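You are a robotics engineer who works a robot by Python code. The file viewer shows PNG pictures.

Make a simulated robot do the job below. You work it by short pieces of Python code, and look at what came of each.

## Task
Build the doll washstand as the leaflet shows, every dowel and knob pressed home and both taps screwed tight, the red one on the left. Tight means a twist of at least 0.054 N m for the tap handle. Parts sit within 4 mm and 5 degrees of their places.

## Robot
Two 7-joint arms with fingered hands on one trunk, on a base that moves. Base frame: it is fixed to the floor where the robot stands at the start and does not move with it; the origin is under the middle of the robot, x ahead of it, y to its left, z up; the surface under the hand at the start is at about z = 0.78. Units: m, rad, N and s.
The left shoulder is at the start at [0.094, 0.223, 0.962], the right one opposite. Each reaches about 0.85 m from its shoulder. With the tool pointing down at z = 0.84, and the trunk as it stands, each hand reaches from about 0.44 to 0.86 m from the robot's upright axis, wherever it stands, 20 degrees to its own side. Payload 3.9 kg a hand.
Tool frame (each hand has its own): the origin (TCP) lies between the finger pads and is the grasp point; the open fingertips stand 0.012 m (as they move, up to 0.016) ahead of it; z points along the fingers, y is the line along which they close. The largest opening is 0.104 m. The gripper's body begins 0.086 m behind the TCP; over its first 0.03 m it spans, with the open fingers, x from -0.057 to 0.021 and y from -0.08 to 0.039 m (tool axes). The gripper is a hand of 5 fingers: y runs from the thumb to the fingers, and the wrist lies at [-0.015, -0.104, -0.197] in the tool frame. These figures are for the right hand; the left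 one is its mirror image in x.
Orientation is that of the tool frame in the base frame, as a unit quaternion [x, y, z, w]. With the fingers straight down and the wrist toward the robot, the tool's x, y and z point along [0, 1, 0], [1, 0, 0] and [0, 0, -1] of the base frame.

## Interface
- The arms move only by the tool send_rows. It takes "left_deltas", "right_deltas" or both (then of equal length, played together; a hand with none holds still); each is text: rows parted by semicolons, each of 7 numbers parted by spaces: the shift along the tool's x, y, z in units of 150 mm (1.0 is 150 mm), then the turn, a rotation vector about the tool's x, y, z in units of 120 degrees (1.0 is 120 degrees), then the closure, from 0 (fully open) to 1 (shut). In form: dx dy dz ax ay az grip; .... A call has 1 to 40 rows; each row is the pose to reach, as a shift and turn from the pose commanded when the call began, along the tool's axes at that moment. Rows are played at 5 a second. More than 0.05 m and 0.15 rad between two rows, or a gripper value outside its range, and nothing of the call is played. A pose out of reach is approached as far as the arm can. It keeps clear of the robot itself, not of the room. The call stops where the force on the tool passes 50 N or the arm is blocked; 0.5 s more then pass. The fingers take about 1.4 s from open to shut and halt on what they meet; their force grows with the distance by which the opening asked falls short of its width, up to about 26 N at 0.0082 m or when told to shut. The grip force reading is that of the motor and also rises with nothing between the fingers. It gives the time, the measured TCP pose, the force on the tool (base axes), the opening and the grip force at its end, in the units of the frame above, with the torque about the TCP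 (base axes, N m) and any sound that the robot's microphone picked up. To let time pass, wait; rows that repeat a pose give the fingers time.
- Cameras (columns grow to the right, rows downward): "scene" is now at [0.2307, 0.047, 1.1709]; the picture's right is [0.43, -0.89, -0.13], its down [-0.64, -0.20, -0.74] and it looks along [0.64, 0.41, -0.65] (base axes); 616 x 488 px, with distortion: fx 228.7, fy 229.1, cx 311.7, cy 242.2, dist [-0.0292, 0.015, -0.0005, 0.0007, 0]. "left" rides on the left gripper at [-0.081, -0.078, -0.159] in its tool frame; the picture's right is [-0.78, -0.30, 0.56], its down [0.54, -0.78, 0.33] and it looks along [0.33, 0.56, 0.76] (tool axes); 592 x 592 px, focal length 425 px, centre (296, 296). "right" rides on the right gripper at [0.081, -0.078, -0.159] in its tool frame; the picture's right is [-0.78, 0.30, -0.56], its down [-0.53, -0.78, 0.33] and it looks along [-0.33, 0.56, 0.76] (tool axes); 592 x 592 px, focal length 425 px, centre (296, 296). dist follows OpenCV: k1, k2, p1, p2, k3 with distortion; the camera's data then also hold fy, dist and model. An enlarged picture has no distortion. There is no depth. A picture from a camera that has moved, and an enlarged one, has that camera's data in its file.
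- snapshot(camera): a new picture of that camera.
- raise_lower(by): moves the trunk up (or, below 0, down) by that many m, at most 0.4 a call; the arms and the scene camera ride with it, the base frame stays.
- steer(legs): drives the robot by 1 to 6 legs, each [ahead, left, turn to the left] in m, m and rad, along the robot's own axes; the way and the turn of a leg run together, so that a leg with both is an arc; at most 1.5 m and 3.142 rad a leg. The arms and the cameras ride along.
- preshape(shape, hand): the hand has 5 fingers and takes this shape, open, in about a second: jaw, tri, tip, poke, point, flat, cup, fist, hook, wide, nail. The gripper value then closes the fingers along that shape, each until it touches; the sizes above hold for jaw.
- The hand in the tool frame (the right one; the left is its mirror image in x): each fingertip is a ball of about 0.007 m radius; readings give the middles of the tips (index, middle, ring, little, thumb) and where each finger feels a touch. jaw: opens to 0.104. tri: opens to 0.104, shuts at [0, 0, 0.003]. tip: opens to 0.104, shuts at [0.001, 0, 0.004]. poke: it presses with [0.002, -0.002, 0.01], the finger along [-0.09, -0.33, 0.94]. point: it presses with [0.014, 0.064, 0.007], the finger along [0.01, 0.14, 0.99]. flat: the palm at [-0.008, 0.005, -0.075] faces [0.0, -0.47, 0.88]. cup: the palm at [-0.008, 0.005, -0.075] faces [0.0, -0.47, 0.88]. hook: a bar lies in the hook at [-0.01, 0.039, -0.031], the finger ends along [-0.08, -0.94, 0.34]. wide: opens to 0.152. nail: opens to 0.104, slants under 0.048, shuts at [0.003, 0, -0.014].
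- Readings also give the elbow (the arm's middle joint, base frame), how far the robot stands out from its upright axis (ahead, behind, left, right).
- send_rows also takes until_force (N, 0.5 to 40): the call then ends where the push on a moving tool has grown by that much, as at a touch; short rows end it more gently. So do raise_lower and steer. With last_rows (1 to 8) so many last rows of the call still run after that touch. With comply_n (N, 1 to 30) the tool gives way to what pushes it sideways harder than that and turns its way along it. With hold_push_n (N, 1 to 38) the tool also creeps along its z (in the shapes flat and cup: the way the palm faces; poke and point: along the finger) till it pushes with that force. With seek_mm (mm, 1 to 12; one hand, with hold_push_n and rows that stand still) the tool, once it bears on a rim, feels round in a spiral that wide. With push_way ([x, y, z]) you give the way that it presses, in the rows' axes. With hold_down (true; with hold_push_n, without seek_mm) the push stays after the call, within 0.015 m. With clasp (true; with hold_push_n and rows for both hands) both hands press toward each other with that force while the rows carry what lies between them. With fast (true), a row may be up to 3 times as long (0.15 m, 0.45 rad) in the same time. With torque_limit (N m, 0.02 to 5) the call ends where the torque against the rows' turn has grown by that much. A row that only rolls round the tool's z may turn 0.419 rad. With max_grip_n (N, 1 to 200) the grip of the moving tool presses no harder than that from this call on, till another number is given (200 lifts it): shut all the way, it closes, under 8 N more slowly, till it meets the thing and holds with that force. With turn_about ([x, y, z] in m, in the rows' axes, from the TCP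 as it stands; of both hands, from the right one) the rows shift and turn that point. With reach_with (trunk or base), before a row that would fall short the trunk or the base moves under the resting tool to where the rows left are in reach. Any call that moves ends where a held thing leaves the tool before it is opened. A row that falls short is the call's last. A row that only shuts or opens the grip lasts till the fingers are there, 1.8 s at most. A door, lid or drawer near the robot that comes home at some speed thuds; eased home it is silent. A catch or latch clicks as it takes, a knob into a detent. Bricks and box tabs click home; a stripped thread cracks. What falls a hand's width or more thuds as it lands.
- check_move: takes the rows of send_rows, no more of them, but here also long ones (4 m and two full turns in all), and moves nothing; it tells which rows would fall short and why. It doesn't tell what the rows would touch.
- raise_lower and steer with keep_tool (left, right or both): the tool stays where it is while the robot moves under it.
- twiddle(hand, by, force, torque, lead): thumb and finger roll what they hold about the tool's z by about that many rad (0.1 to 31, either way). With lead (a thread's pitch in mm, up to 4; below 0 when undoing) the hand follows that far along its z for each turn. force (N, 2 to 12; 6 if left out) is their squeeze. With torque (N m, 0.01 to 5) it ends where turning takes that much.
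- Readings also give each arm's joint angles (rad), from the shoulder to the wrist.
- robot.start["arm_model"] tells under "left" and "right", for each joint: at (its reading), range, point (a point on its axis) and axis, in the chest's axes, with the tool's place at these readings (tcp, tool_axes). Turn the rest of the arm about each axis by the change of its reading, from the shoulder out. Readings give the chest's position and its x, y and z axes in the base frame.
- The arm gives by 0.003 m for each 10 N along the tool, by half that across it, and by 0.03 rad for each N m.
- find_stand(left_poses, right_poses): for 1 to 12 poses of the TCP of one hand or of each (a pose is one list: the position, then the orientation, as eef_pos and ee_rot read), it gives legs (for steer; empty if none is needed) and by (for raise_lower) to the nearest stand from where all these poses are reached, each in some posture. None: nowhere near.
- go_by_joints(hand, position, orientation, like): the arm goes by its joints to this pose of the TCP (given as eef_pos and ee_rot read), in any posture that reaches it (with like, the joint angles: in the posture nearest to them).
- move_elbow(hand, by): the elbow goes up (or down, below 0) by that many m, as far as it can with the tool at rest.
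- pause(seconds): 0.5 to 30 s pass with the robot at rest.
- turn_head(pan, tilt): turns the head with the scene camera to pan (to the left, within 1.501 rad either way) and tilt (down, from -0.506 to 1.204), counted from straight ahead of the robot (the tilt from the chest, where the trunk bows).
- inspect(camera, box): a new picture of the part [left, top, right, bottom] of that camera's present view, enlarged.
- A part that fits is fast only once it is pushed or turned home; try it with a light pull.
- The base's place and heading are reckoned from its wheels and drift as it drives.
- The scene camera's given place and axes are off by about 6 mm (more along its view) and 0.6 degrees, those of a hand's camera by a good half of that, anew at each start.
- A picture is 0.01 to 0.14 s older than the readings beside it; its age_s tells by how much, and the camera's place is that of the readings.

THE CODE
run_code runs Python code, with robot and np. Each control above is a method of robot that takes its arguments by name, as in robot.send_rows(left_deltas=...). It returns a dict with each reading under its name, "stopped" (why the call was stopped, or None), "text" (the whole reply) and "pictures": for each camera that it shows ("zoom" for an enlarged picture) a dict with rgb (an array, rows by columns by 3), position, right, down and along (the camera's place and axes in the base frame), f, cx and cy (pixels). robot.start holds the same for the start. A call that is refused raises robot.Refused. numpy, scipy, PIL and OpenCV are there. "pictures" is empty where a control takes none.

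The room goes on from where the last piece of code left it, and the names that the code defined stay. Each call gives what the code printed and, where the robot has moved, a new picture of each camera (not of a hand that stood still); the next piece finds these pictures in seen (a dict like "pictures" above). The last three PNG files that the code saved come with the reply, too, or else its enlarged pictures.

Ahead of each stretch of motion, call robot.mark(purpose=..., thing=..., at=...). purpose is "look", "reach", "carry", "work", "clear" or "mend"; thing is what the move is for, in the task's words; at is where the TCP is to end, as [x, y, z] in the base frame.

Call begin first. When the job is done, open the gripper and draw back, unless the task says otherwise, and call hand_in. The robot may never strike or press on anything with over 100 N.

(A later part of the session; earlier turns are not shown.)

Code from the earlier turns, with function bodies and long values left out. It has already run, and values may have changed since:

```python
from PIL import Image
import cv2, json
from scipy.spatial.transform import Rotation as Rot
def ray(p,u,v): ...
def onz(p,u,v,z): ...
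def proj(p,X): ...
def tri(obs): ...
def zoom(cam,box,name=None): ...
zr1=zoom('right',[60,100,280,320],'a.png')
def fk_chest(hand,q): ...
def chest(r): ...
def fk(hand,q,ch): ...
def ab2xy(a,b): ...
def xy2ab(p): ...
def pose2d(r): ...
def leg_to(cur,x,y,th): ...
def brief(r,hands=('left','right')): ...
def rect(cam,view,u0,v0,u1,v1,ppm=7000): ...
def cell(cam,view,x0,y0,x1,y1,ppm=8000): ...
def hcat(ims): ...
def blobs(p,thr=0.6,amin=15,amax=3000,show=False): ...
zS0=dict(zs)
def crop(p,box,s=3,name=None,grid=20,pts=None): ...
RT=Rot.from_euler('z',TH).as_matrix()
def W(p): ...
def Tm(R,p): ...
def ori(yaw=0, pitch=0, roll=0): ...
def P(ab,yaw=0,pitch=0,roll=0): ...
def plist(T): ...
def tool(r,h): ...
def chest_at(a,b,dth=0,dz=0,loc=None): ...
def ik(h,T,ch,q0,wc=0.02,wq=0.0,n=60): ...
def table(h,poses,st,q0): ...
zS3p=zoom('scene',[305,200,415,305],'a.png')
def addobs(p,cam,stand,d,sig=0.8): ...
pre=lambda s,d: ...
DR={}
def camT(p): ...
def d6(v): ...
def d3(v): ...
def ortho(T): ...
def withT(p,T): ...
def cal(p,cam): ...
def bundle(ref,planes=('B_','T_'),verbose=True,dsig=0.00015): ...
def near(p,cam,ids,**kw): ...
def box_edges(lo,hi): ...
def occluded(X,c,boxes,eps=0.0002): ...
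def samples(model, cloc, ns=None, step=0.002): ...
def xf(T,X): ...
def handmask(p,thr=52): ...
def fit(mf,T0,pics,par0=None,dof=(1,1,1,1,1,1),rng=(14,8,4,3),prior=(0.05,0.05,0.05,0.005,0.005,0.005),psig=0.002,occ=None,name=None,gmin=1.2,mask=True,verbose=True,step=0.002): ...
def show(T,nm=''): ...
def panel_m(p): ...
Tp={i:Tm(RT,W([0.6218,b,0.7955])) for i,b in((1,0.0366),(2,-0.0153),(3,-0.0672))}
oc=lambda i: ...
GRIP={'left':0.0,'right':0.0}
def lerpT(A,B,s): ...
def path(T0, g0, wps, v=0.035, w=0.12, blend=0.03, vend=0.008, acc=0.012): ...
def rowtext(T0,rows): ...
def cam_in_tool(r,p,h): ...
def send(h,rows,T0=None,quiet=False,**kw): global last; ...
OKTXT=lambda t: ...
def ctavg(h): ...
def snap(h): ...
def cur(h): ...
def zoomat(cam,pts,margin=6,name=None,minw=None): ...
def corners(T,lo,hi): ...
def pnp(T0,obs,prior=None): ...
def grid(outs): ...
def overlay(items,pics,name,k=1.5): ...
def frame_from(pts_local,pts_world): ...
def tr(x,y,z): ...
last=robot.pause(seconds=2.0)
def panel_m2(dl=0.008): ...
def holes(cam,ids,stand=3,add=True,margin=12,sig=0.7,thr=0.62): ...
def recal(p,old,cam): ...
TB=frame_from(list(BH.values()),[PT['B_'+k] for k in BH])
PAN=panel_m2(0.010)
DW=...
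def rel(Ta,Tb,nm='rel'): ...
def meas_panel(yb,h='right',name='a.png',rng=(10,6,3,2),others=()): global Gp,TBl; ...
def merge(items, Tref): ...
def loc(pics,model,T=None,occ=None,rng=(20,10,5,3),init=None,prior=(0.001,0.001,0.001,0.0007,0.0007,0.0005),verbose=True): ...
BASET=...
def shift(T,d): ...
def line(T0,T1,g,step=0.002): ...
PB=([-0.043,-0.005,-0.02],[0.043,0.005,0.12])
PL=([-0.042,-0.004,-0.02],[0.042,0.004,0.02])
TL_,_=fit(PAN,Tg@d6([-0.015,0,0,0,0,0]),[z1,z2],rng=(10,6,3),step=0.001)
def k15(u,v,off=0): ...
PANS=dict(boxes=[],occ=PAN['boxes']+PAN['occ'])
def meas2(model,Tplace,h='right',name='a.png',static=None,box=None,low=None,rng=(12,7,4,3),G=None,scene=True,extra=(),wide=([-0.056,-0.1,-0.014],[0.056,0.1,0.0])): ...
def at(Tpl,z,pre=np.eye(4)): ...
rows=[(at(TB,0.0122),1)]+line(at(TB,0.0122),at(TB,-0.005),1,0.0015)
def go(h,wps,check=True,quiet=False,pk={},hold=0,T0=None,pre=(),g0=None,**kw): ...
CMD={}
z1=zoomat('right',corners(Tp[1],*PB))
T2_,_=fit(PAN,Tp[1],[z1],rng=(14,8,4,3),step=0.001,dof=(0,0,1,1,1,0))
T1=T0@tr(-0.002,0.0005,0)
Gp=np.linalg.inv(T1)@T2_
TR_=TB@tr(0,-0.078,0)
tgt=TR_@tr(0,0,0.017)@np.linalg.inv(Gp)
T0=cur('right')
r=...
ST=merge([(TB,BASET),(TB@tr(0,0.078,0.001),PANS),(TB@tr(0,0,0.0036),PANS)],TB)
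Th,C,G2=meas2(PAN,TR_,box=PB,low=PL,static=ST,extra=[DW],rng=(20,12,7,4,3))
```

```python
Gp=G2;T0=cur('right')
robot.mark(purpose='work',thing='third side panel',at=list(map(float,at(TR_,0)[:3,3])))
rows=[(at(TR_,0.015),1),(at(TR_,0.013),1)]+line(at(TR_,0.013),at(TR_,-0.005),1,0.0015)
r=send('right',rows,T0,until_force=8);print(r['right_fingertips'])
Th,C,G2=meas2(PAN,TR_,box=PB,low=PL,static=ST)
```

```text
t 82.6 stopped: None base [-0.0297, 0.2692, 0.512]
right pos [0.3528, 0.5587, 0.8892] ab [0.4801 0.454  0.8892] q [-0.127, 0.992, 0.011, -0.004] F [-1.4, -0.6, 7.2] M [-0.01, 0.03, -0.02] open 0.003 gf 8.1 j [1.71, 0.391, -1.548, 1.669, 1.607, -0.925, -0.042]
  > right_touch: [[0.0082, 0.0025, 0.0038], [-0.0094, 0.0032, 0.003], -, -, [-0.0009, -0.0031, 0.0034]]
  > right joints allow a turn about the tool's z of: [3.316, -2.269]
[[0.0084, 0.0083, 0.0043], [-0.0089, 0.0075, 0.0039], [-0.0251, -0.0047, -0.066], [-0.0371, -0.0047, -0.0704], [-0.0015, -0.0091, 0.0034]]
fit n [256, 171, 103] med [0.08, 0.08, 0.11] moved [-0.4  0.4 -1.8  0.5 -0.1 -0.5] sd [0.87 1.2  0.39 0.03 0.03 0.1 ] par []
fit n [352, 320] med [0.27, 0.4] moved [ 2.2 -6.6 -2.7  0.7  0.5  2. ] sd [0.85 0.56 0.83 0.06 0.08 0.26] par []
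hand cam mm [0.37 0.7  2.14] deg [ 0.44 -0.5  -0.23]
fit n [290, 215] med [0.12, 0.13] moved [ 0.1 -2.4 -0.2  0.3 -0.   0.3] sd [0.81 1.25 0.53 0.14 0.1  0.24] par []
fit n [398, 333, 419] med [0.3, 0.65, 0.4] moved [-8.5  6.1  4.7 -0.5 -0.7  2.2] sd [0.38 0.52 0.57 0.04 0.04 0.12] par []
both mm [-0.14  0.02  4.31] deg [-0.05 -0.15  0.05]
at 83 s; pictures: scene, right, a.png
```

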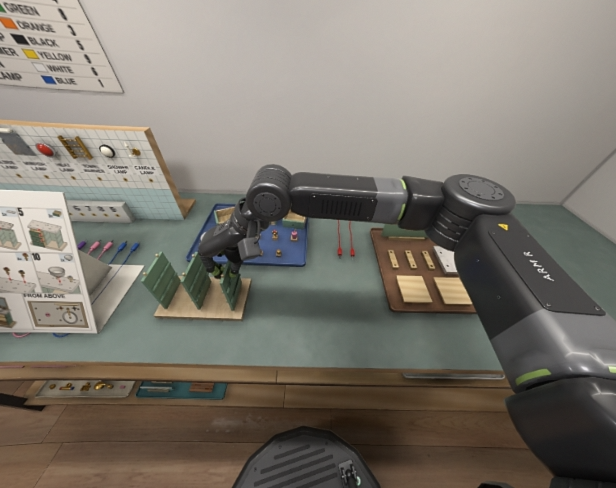

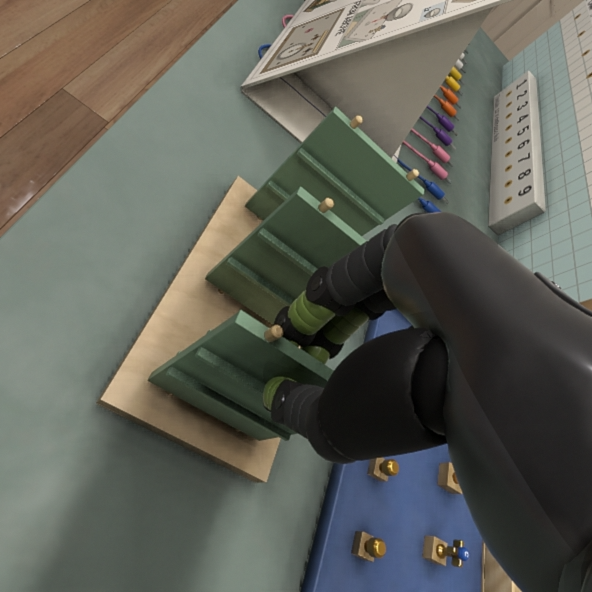

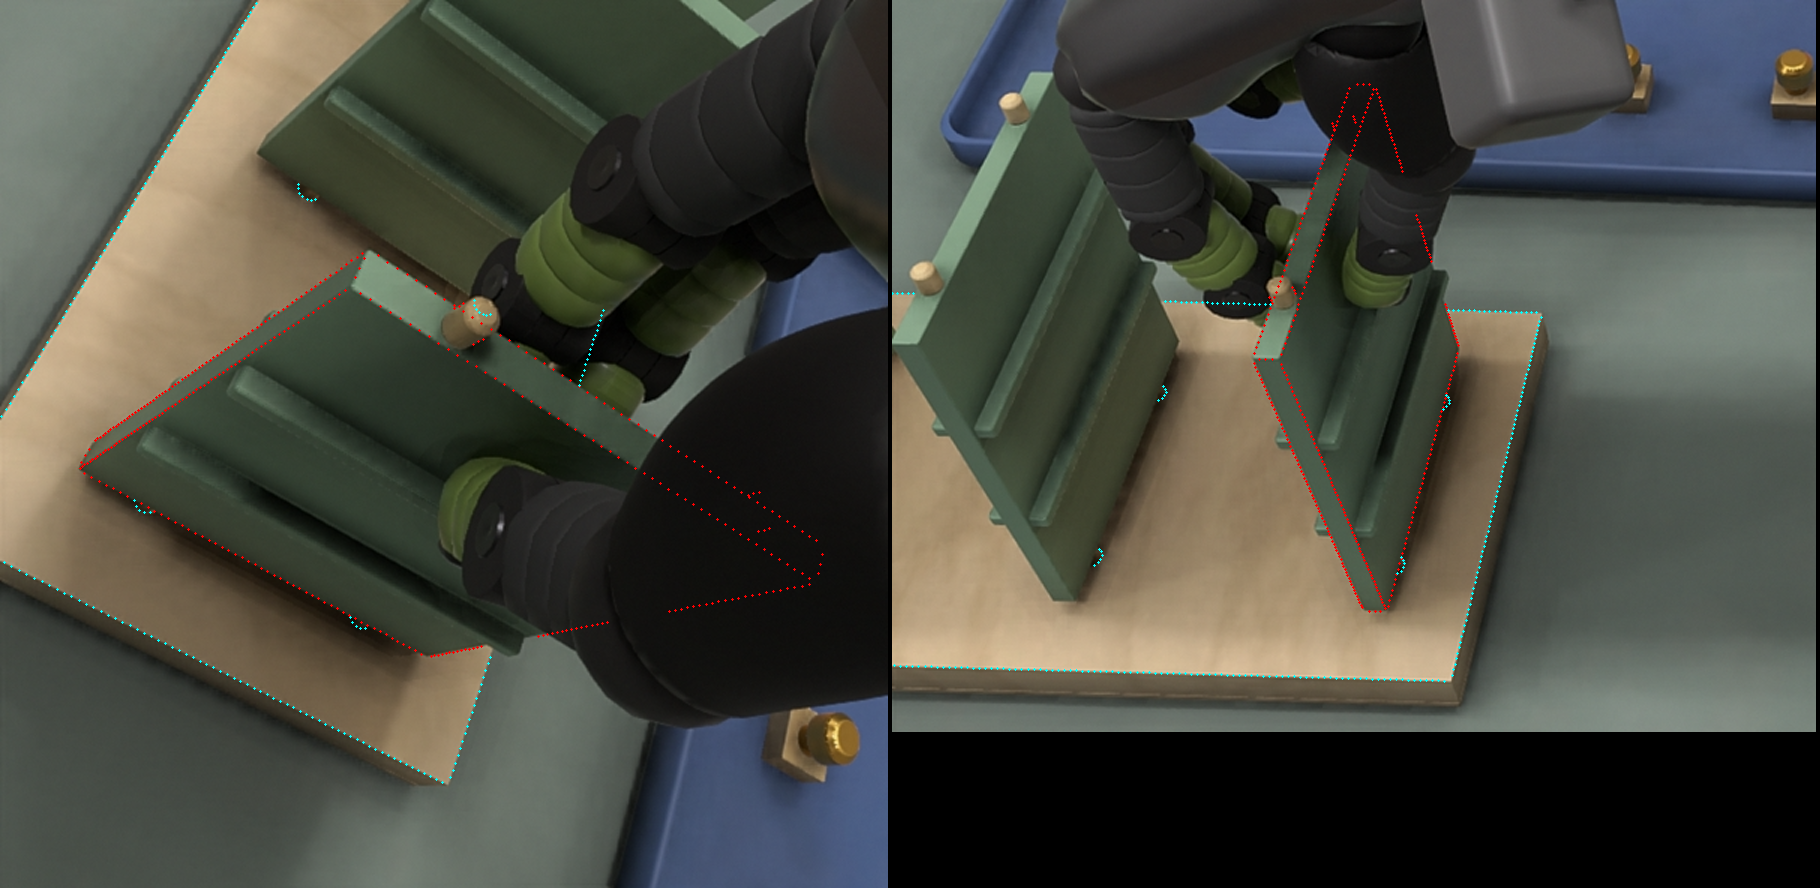

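```python
PK=np.array([0.002,-0.002,0.01]);PD=np.array([-0.09,-0.33,0.94]);PD/=np.linalg.norm(PD)
def poke_pose(Xw,yaw=0,h='right',dirw=(0,0,-1),base=None):
    sg=np.array([1,1,1.]) if h=='right' else np.array([-1,1,1.])
    R0_=ori(yaw) if base is None else base;a=R0_@(PD*sg);b=W(dirw);b=b/np.linalg.norm(b);v=np.cross(a,b)
    R=Rot.from_rotvec(v/np.linalg.norm(v)*np.arccos(np.clip(a@b,-1,1))).as_matrix()@R0_
    return Tm(R,np.array(Xw)-R@(PK*sg))
def B(x,y,z): return xf(TB,np.array([[x,y,z]],float))[0]
ch=chest(last);qn=last['right_joint angles']
for y in(-0.078,0,0.078):
    for yaw in(0,20):
        q,err,mg,p=ik('right',poke_pose(B(0,y,0.11),yaw),ch,qn);print(y,yaw,round(err,4),q.round(2),mg.min().round(2),xy2ab(p[3]).round(2))
T0=C@cur('right');T1=shift(T0,[0,0,0.005])
tg=poke_pose(B(0,-0.078,0.15),10)
robot.mark(purpose='clear',thing='third side panel',at=list(map(float,tg[:3,3])))
r=go('right',[(shift(T1,[0,0,0.045]),0.75,0.02),(shift(tg,[0,0,0.012]),0.75)],T0=T0,pre=[(lerpT(T0,T1,0.6),1),(T1,0.88),(T1,0.75),(T1,0.75)],pk=dict(blend=0.01))
last=robot.preshape(shape='poke',hand='right');GRIP['right']=0;print(last['right_fingertips'],last['right_opening'])
zoom('scene',[130,190,270,320],'a.png');
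```

```text
-0.078 0 0.0 [ 1.94  0.03 -1.8   1.91  0.85 -1.76  2.16] 0.25 [0.45 0.16 1.15]
-0.078 20 0.0 [ 1.73  0.24 -1.62  2.05  0.59 -1.6   1.76] 0.41 [0.47 0.09 1.08]
0 0 0.0 [ 1.86 -0.17 -1.74  1.59  0.8  -1.75  2.04] 0.23 [0.42 0.22 1.12]
0 20 0.0 [ 1.71  0.02 -1.61  1.77  0.59 -1.57  1.72] 0.42 [0.45 0.16 1.08]
0.078 0 0.0 [ 1.74 -0.4  -1.64  1.2   0.67 -1.71  1.85] 0.01 [0.39 0.28 1.08]
0.078 20 0.0 [ 1.68 -0.2  -1.57  1.44  0.56 -1.5   1.63] 0.2 [0.42 0.23 1.07]
t 87.9 stopped: None base [-0.0297, 0.2692, 0.512]
right pos [0.3567, 0.5573, 0.9644] ab [0.4835 0.4517 0.9644] q [0.534, 0.827, 0.164, 0.054] F [0.2, -1.2, 0.1] M [0.02, 0.01, -0.01] open 0.0267 gf 0.0 j [1.899, 0.157, -1.607, 1.99, 0.787, -1.744, 1.895]
  > right joints allow a turn about the tool's z of: [1.396, -4.538]
   rows 20 err mm [ 0.3 -0.5 -3.3] mrad [ 2. -5. -2.]
[[0.0017, 0.0016, 0.0044], [-0.0088, -0.0037, -0.045], [-0.0259, -0.0076, -0.053], [-0.0384, -0.0094, -0.057], [0.0118, 0.0011, -0.0352]] 0.0001
at 90 s; pictures: scene, right, a.png
```

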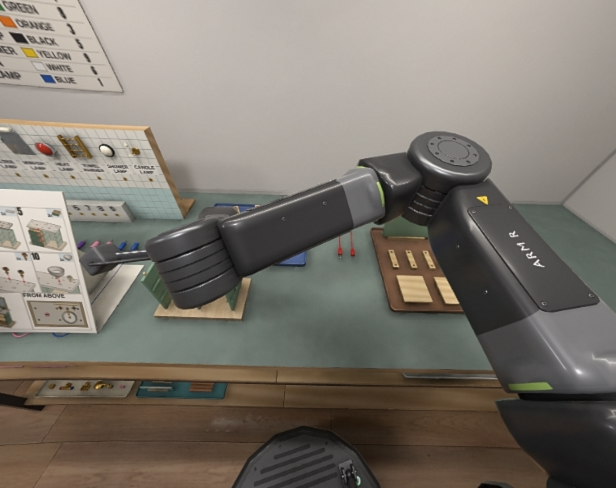

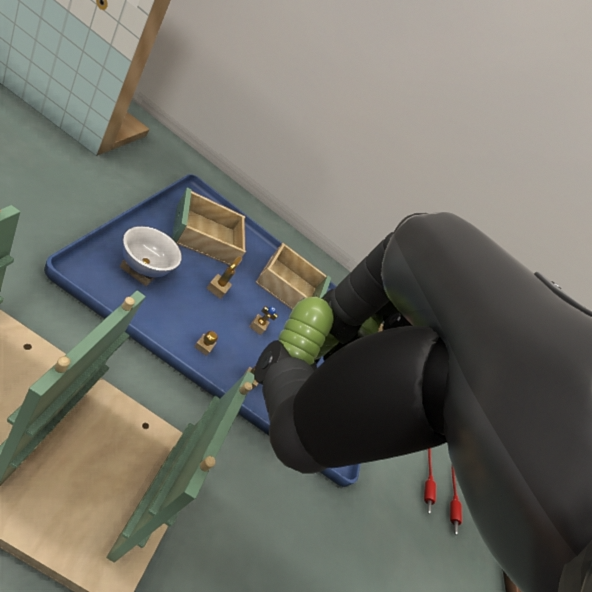

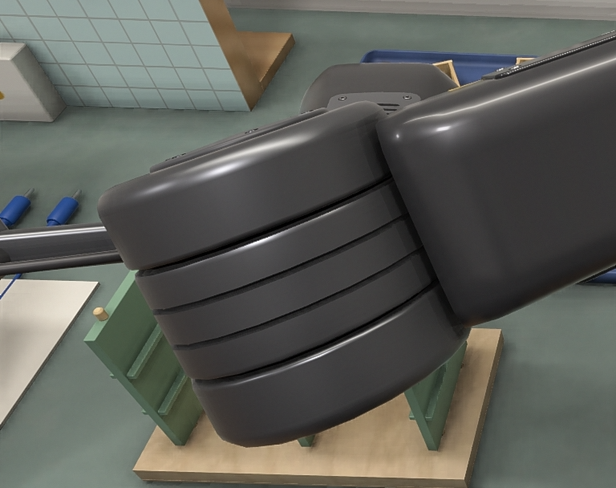

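```python
YS={'L':0.078,'M':0.0,'R':-0.078}
PP={'L':TL_,'M':TB@tr(0,0,0.0036),'R':TB@tr(0,-0.078,0.0042)}
def statics(keys='LMR'): return merge([(TB,BASET)]+[(TB@tr(0,YS[k],(np.linalg.inv(TB)@PP[k])[2,3]),PANS) for k in keys],TB)
def survey(h,keys,name='a.png',scene=True,allkeys='LMR',dof=(1,1,0,0,0,1)):
    ST=statics(allkeys);WB=([-0.056,-0.1,-0.014],[0.056,0.1,0.0])
    pics=[zoomat(h,corners(TB,*WB))]+[zoomat(h,corners(PP[k],[-0.043,-0.008,-0.005],[0.043,0.008,0.12])) for k in keys]
    pics,C=loc(pics,ST)
    if scene:
        ps=[zoomat('scene',corners(TB,*WB))]+[zoomat('scene',corners(PP[k],[-0.043,-0.008,-0.005],[0.043,0.008,0.12])) for k in keys];ps,_=loc(ps,ST,rng=(10,5,3))
    for i,k in enumerate(keys):
        z=(np.linalg.inv(TB)@PP[k])[2,3]
        PP[k],_=fit(PAN,TB@tr(0,YS[k],z),[pics[i+1]]+([ps[i+1]] if scene else []),rng=(14,8,4,3),step=0.001,dof=dof,occ=[(PP[j],PANS) for j in allkeys if j!=k],verbose=False);rel(TB@tr(0,YS[k],0),PP[k],k)
    if name: overlay([(PP[k],PAN) for k in allkeys]+[(TB,BASET)],pics[1:3] if len(keys)>1 or not scene else [pics[1],ps[1]],name)
    return C
C=survey('right','RM',scene=False)
def tipc(h='right',i=0): return np.array(last[h+'_fingertips'][i])
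def ball_pose(Xw,R,tip): # tip ball's lowest point on Xw
    return Tm(R,np.array(Xw)+np.array([0,0,0.007])-R@tip)
TIP=np.array([0.0018,0.001,0.004])
Rp=poke_pose([0,0,0],10)[:3,:3]
X=xf(PP['R'],np.array([[0,0,0.11]]))[0];tg=ball_pose(X,Rp,TIP)
robot.mark(purpose='work',thing='right side panel',at=list(map(float,tg[:3,3])))
r=go('right',[(shift(tg,[0,0,0.012]),0),(shift(tg,[0,0,0.003]),0,0.008)],T0=C@cur('right'))
zoom('right',[150,270,370,490],'b.png');
```

```text
fit n [183, 91, 120] med [0.1, 0.05, 0.07] moved [-0.1 -0.3  0.1 -1.5 -0.5  1.1] sd [0.88 1.19 0.57 0.08 0.05 0.17] par []
R mm [0.   0.   3.74] deg [0.21 0.24 0.  ]
M mm [0.   0.   3.71] deg [0.01 0.58 0.  ]
t 90.7 stopped: None base [-0.0297, 0.2692, 0.512]
right pos [0.3535, 0.5567, 0.9226] ab [0.4802 0.4519 0.9226] q [0.534, 0.828, 0.166, 0.052] F [0.4, 0.5, 0.1] M [0.01, 0.0, 0.03] open 0.0001 gf 0.0 j [1.824, 0.147, -1.674, 2.004, 0.696, -1.735, 1.95]
  > right joints allow a turn about the tool's z of: [1.222, -1.396]
   rows 4 err mm [-1.6  1.6  0.4] mrad [ 0.  1. -2.]
at 91 s; pictures: scene, right, a.png, b.png
```

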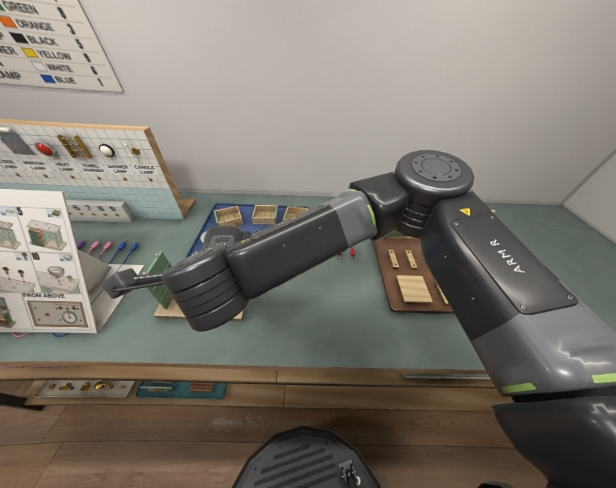

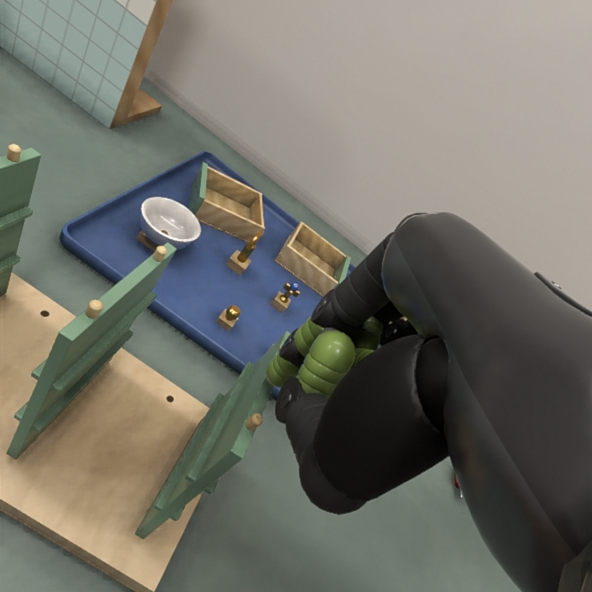

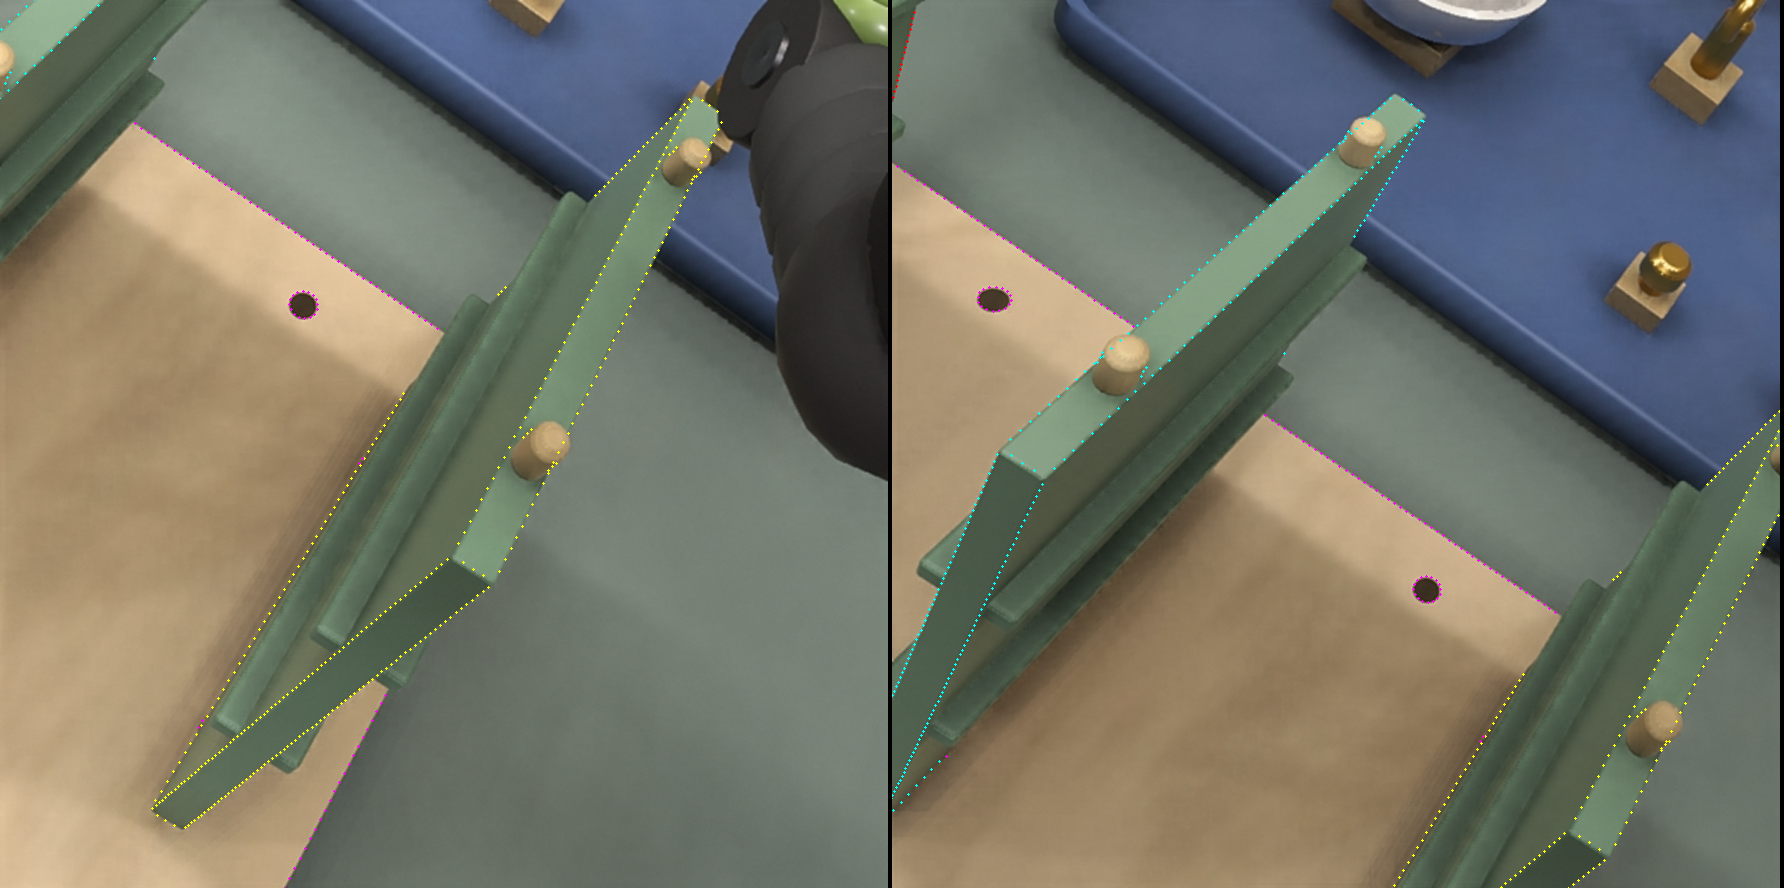

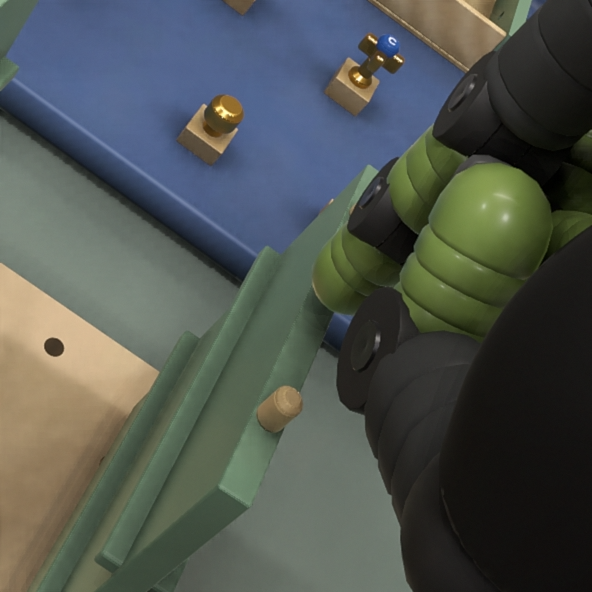

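```python
print(last['right_fingertips'])
C=survey('right','R',scene=False,name=None)
Tt=C@cur('right');print('tip in panel',xf(np.linalg.inv(PP['R'])@Tt,tipc()[None])[0]*1000)
z=zoom('right',[230,320,330,420]);z=cal(z,'right');im=z['rgb'].copy();u,v=proj(z,xf(cur('right'),tipc()[None]))[0];rad=z['f']*0.007/np.dot(xf(cur('right'),tipc()[None])[0]-z['position'],z['along'])
cv2.circle(im,(int(u),int(v)),int(rad),(255,0,0),1);Image.fromarray(im).save('a.png')
```

```text
[[0.0027, 0.0009, 0.0038], [-0.0094, -0.0044, -0.0472], [-0.0253, -0.0068, -0.0552], [-0.0364, -0.009, -0.0618], [0.0062, -0.0033, -0.0405]]
fit n [222, 99] med [0.1, 0.06] moved [ 0.2 -0.   0.1 -0.9  1.3 -0. ] sd [0.92 0.91 0.63 0.08 0.05 0.15] par []
R mm [0.   0.   3.89] deg [0.27 0.06 0.  ]
tip in panel [ -0.7685   1.3225 120.4611]
at 91 s; pictures: a.png
```

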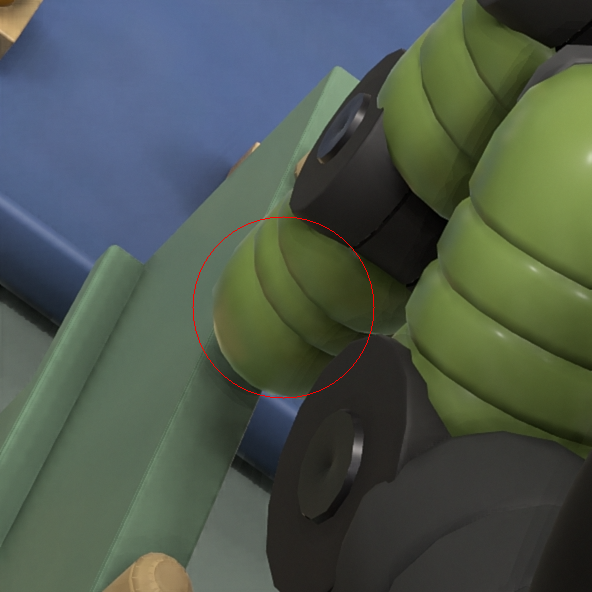

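```python
T0=cur('right');T1=shift(T0,[0,-0.0005,-0.002])
r=send('right',[(T1,0)]+line(T1,shift(T1,[0,0,-0.021]),0,0.0015),T0,until_force=22);print(r['right_fingertips'],r.get('right_touch'))
C=survey('right','RM',scene=False)
```

```text
t 94.6 stopped: stopped in row 15 (right hand): the force on the tool changed by as much as was asked; the commanded pose now lies on the row's line, as far along as the tool got base [-0.0297, 0.2692, 0.512]
right pos [0.3527, 0.5572, 0.9135] ab [0.4796 0.4526 0.9135] q [0.533, 0.827, 0.17, 0.054] F [0.5, 0.7, 2.3] M [0.0, 0.01, -0.02] open 0.0001 gf 0.1 j [1.805, 0.143, -1.7, 2.007, 0.661, -1.73, 1.969]
  > right_touch: [[0.0015, 0.0004, 0.0087], -, -, -, -]
  > right joints allow a turn about the tool's z of: [1.222, -1.396]
  > heard: snap
  > stopped in row 15 (right hand): the force on the tool changed by as much as was asked; the commanded pose now lies on the row's line, as far along as the tool got
[[0.0027, 0.0009, 0.0038], [-0.0094, -0.0044, -0.0472], [-0.0253, -0.0068, -0.0552], [-0.0364, -0.009, -0.0618], [0.0062, -0.0033, -0.0405]] [[0.0015, 0.0004, 0.0087], None, None, None, None]
fit n [224, 99, 123] med [0.09, 0.08, 0.06] moved [-0.   0.3 -0.3 -1.4  0.7 -0.2] sd [0.81 1.06 0.6  0.08 0.05 0.15] par []
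R mm [ 0.    0.   -0.89] deg [-0.44  0.55 -0.  ]
M mm [0.   0.   4.19] deg [-0.06  0.53 -0.  ]
at 95 s; pictures: scene, right, a.png
```

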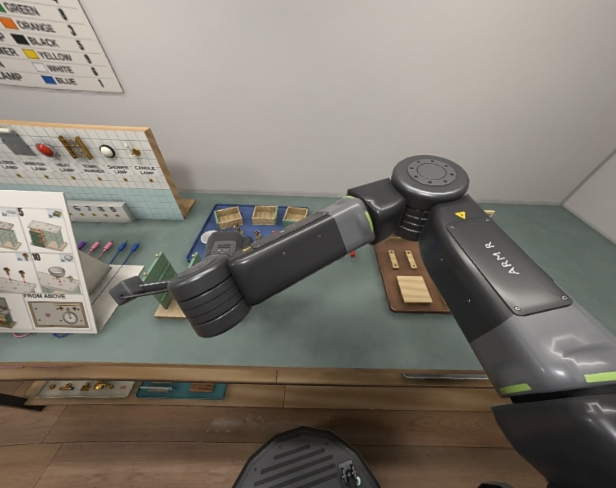

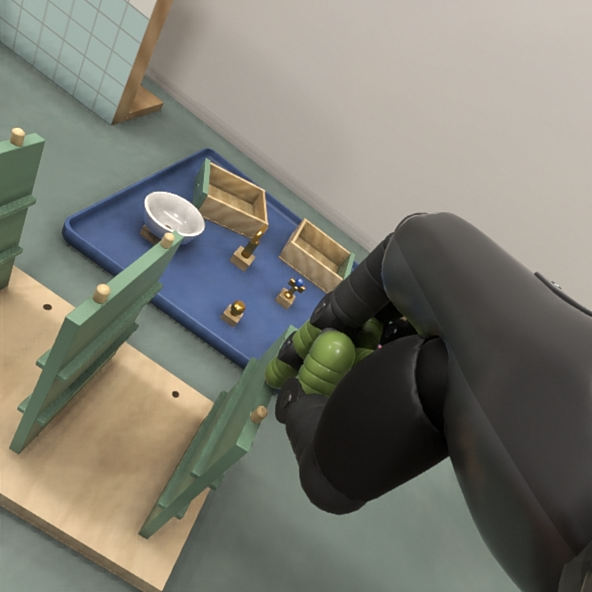

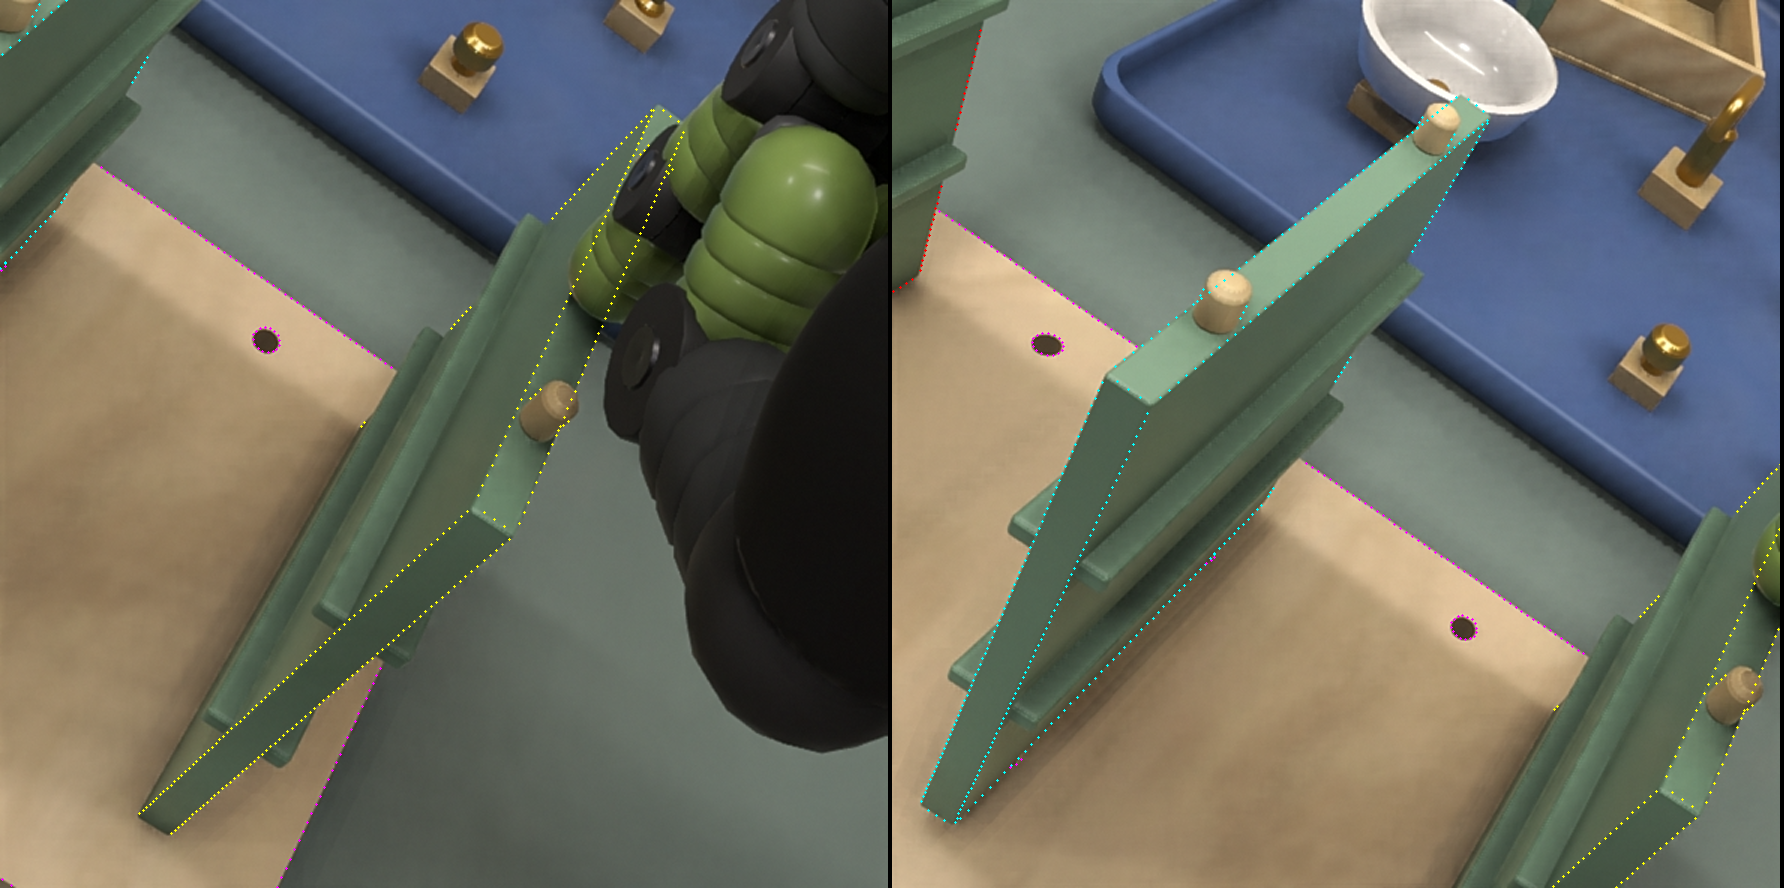

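```python
PP['R']=TB@tr(0,-0.078,0)
TIP=np.array([0.0018,0.001,0.004])
def press_at(X,yaw,thing,F=22,C=None,lift=0.016,travel=0.022,h='right',T0=None):
    Rp=poke_pose([0,0,0],yaw)[:3,:3];tg=ball_pose(X,Rp,TIP)
    robot.mark(purpose='work',thing=thing,at=list(map(float,tg[:3,3])))
    T0=(C@cur(h)) if T0 is None else T0;zt=max(T0[2,3],tg[2,3])+lift
    a=T0.copy();a[2,3]=zt;b=tg.copy();b[2,3]=zt
    go(h,[(a,GRIP[h],0.015),(b,GRIP[h]),(shift(tg,[0,0,0.003]),GRIP[h],0.01)],T0=T0,pk=dict(blend=0.006),quiet=True)
    return shift(tg,[0,0,0.003])
def press_down(F=22,travel=0.022,corr=(0,0,0),h='right'):
    T0=cur(h);T1=shift(T0,np.array([0,0,-0.0015])+corr)
    return send(h,[(T1,GRIP[h])]+line(T1,shift(T1,[0,0,-travel]),GRIP[h],0.002),T0,until_force=F)
for k,yaw in(('M',12),('L',20)):
    press_at(xf(PP[k],np.array([[0,0,0.11]]))[0],yaw,{'M':'middle side panel','L':'left side panel'}[k],C=C)
    C=survey('right',k,scene=False,name=None)
    d=xf(np.linalg.inv(PP[k])@C@cur('right'),TIP[None])[0];print('tip in panel',d*1000)
    assert abs(d[1])<0.004
    r=press_down(corr=(0,-d[1],0));print(r.get('right_touch'))
    PP[k]=TB@tr(0,YS[k],0.0005)
    C=survey('right',k,scene=False,name='ab'[k=='L']+'.png')
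    if 'snap' not in r['text']: break
```

```text
fit n [191, 123] med [0.1, 0.06] moved [ 1.6 -0.7 -0.1 -0.4  1.5  1.9] sd [1.45 2.31 0.85 0.13 0.06 0.3 ] par []
M mm [0.   0.   3.91] deg [0.15 0.44 0.  ]
tip in panel [  0.6366  -1.1897 115.9218]
t 99.5 stopped: stopped in row 12 (right hand): the force on the tool changed by as much as was asked; the commanded pose now lies on the row's line, as far along as the tool got base [-0.0296, 0.2692, 0.512]
right pos [0.3357, 0.6342, 0.9161] ab [0.4822 0.5314 0.9161] q [0.521, 0.835, 0.168, 0.049] F [1.1, 0.1, 2.5] M [0.02, 0.02, -0.03] open 0.0001 gf 0.1 j [1.717, -0.051, -1.62, 1.723, 0.6, -1.693, 1.827]
  > right_touch: [[0.0012, -0.001, 0.0098], -, -, -, -]
  > right joints allow a turn about the tool's z of: [1.222, -3.491]
  > heard: snap
  > stopped in row 12 (right hand): the force on the tool changed by as much as was asked; the commanded pose now lies on the row's line, as far along as the tool got
[[0.0012, -0.001, 0.0098], None, None, None, None]
fit n [183, 112] med [0.08, 0.06] moved [ 0.6 -0.3 -2.1 -0.1  1.2  0.6] sd [1.74 1.19 1.23 0.09 0.08 0.18] par []
M mm [ 0.    0.   -0.79] deg [-0.34  0.35 -0.  ]
fit n [174, 126] med [0.1, 0.07] moved [ 0.3 -0.   0.4 -0.9 -0.4 -0.7] sd [1.04 0.99 0.66 0.12 0.03 0.2 ] par []
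L mm [0.   0.   1.26] deg [-0.85  0.13 -0.  ]
tip in panel [ -0.1401   0.2391 119.7275]
t 104.2 stopped: stopped in row 12 (right hand): the force on the tool changed by as much as was asked; the commanded pose now lies on the row's line, as far along as the tool got base [-0.0296, 0.2692, 0.512]
right pos [0.3169, 0.7121, 0.9138] ab [0.4832 0.6116 0.9138] q [0.462, 0.87, 0.168, 0.037] F [-1.8, -0.1, 3.8] M [-0.02, -0.03, -0.05] open 0.0001 gf 0.1 j [1.703, -0.209, -1.599, 1.443, 0.588, -1.489, 1.665]
  > right_touch: [[-0.0012, 0.0007, 0.0091], -, -, -, -]
  > right joints allow a turn about the tool's z of: [0.524, -2.443]
  > heard: snap
  > stopped in row 12 (right hand): the force on the tool changed by as much as was asked; the commanded pose now lies on the row's line, as far along as the tool got
[[-0.0012, 0.0007, 0.0091], None, None, None, None]
fit n [164, 119] med [0.12, 0.13] moved [ 0.5  0.  -0.5 -1.3  0.2 -0.2] sd [1.43 0.98 0.75 0.12 0.03 0.2 ] par []
L mm [0.   0.   0.19] deg [-1.4  -0.11  0.  ]
at 104 s; pictures: scene, right, a.png, b.png
```

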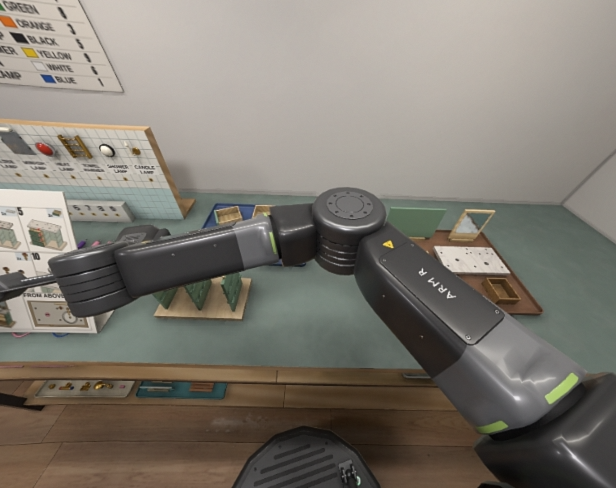

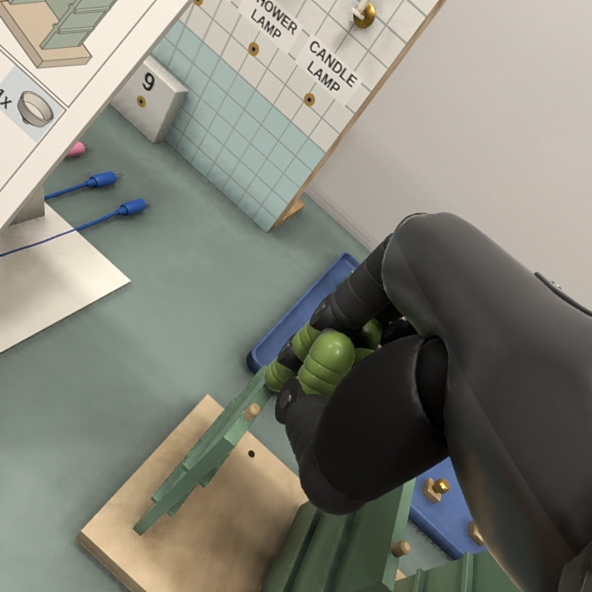

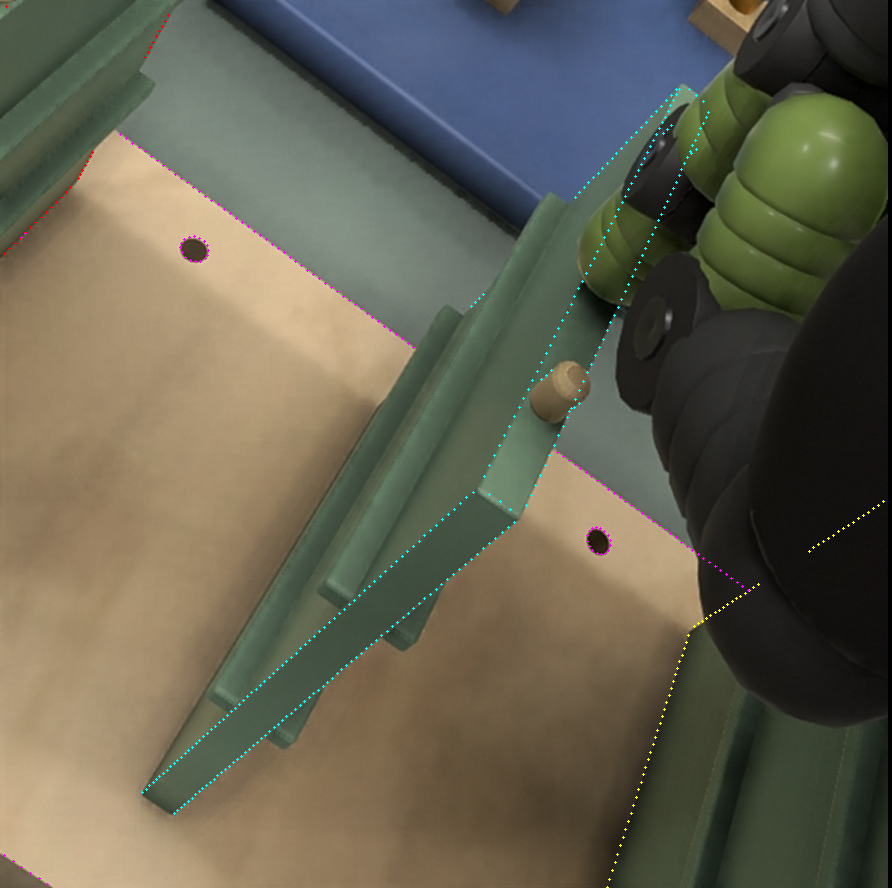

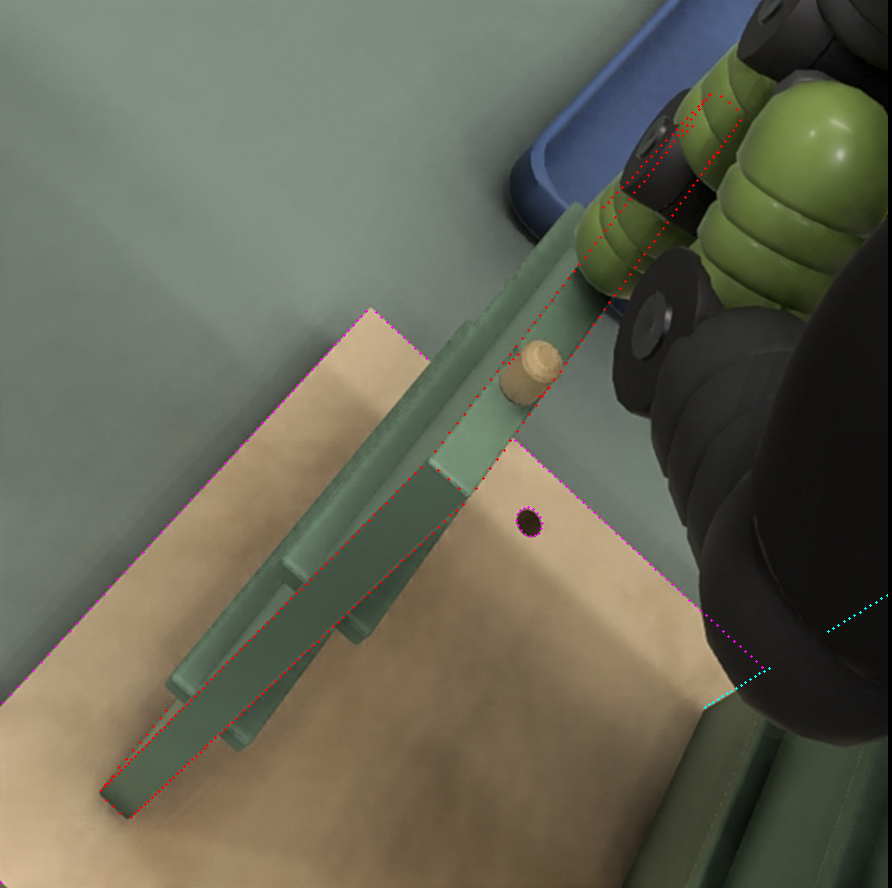

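```python
def back_m(p):
    w,h,t=p
    return dict(boxes=[([-t/2,-w/2,0],[t/2,w/2,h])])
TK=Tm(RT,W([0.718,-0.026,0.796]))
zS3pc=cal(zS3p,'scene');zr1c=withT(zr1,d3(DR[0])@camT(cal(zr1,'right')));zS0c=withT(zS0,d3(DR[0])@camT(cal(zS0,'scene')))
TK,pk_=fit(back_m,TK,[zS3pc,zr1c,zS0c],[0.162,0.11,0.0058],occ=[(Tp[j],PAN) for j in Tp],mask=False,psig=np.array([2e-3,2e-3,2e-4]));show(TK)
g=xy2ab(xf(TK,np.array([[0,-0.019,0.095]]))[0])
robot.mark(purpose='reach',thing='back panel',at=list(map(float,W(g))))
T0=C@cur('right')
r=go('right',[(shift(T0,[0,0,0.04]),0,0.02),(P([0.56,0.35,0.985],10,10),0),(P([g[0],g[1]+0.05,0.985],0),0),(P([g[0],g[1],0.965],0),0)],T0=T0,pk=dict(v=0.042,blend=0.02))
last=robot.preshape(shape='tri',hand='right');GRIP['right']=0
ST=statics();WB=([-0.056,-0.1,-0.014],[0.056,0.1,0.0])
def survey_scene(keys='LMR',dof=(1,1,0,0,0,1),name='a.png'):
    ST=statics()
    ps=[zoomat('scene',corners(TB,*WB))]+[zoomat('scene',corners(PP[k],[-0.043,-0.008,-0.005],[0.043,0.008,0.12])) for k in keys];ps,_=loc(ps,ST,rng=(10,5,3))
    for i,k in enumerate(keys):
        PP[k],_=fit(PAN,TB@tr(0,YS[k],0),[ps[i+1]],rng=(12,7,4,3),step=0.001,dof=dof,occ=[(PP[j],PANS) for j in 'LMR' if j!=k],verbose=False);rel(TB@tr(0,YS[k],0),PP[k],k)
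    overlay([(PP[k],PAN) for k in 'LMR']+[(TB,BASET)],[ps[1],ps[3]],name)
survey_scene()
z1=zoomat('right',corners(TK,[-0.01,-0.085,-0.01],[0.01,0.085,0.115]));z2=zoomat('scene',corners(TK,[-0.01,-0.085,-0.01],[0.01,0.085,0.115]))
overlay([(TK,back_m(pk_))],[z1,z2],'b.png')
```

```text
fit n [328, 380, 308] med [0.35, 0.19, 0.4] moved [ 2.9 -0.   0.7 -0.5 -2.5  1. ] sd [1.12 2.95 1.36 0.27 0.08 0.33] par [162.04 108.98   5.95]
 ab [ 0.7175 -0.0285  0.797 ] rpy [ 0.17 -0.    0.04]
t 109.6 stopped: None base [-0.0297, 0.2692, 0.512]
right pos [0.7093, 0.1298, 0.9672] ab [ 0.7194 -0.0497  0.9672] q [0.611, 0.792, -0.006, 0.002] F [0.4, -0.1, -1.2] M [-0.03, -0.02, 0.0] open 0.0001 gf 0.0 j [1.752, 1.199, -1.353, 1.445, 1.241, -1.272, 0.506]
  > right joints allow a turn about the tool's z of: [2.094, -1.396]
   rows 21 err mm [ 1.3 -1.2  0.7] mrad [  6. -11.  -4.]
fit n [279, 98, 196, 204] med [0.06, 0.24, 0.25, 0.04] moved [-0.2 -2.  -0.2  0.3 -0.   0.3] sd [0.83 0.9  0.47 0.11 0.09 0.2 ] par []
L mm [0.   0.   0.34] deg [-0.84 -0.09  0.  ]
M mm [ 0.    0.   -0.24] deg [-0.11  0.01 -0.  ]
R mm [ 0.    0.   -0.23] deg [-0.04 -0.    0.  ]
at 111 s; pictures: scene, right, a.png, b.png
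```

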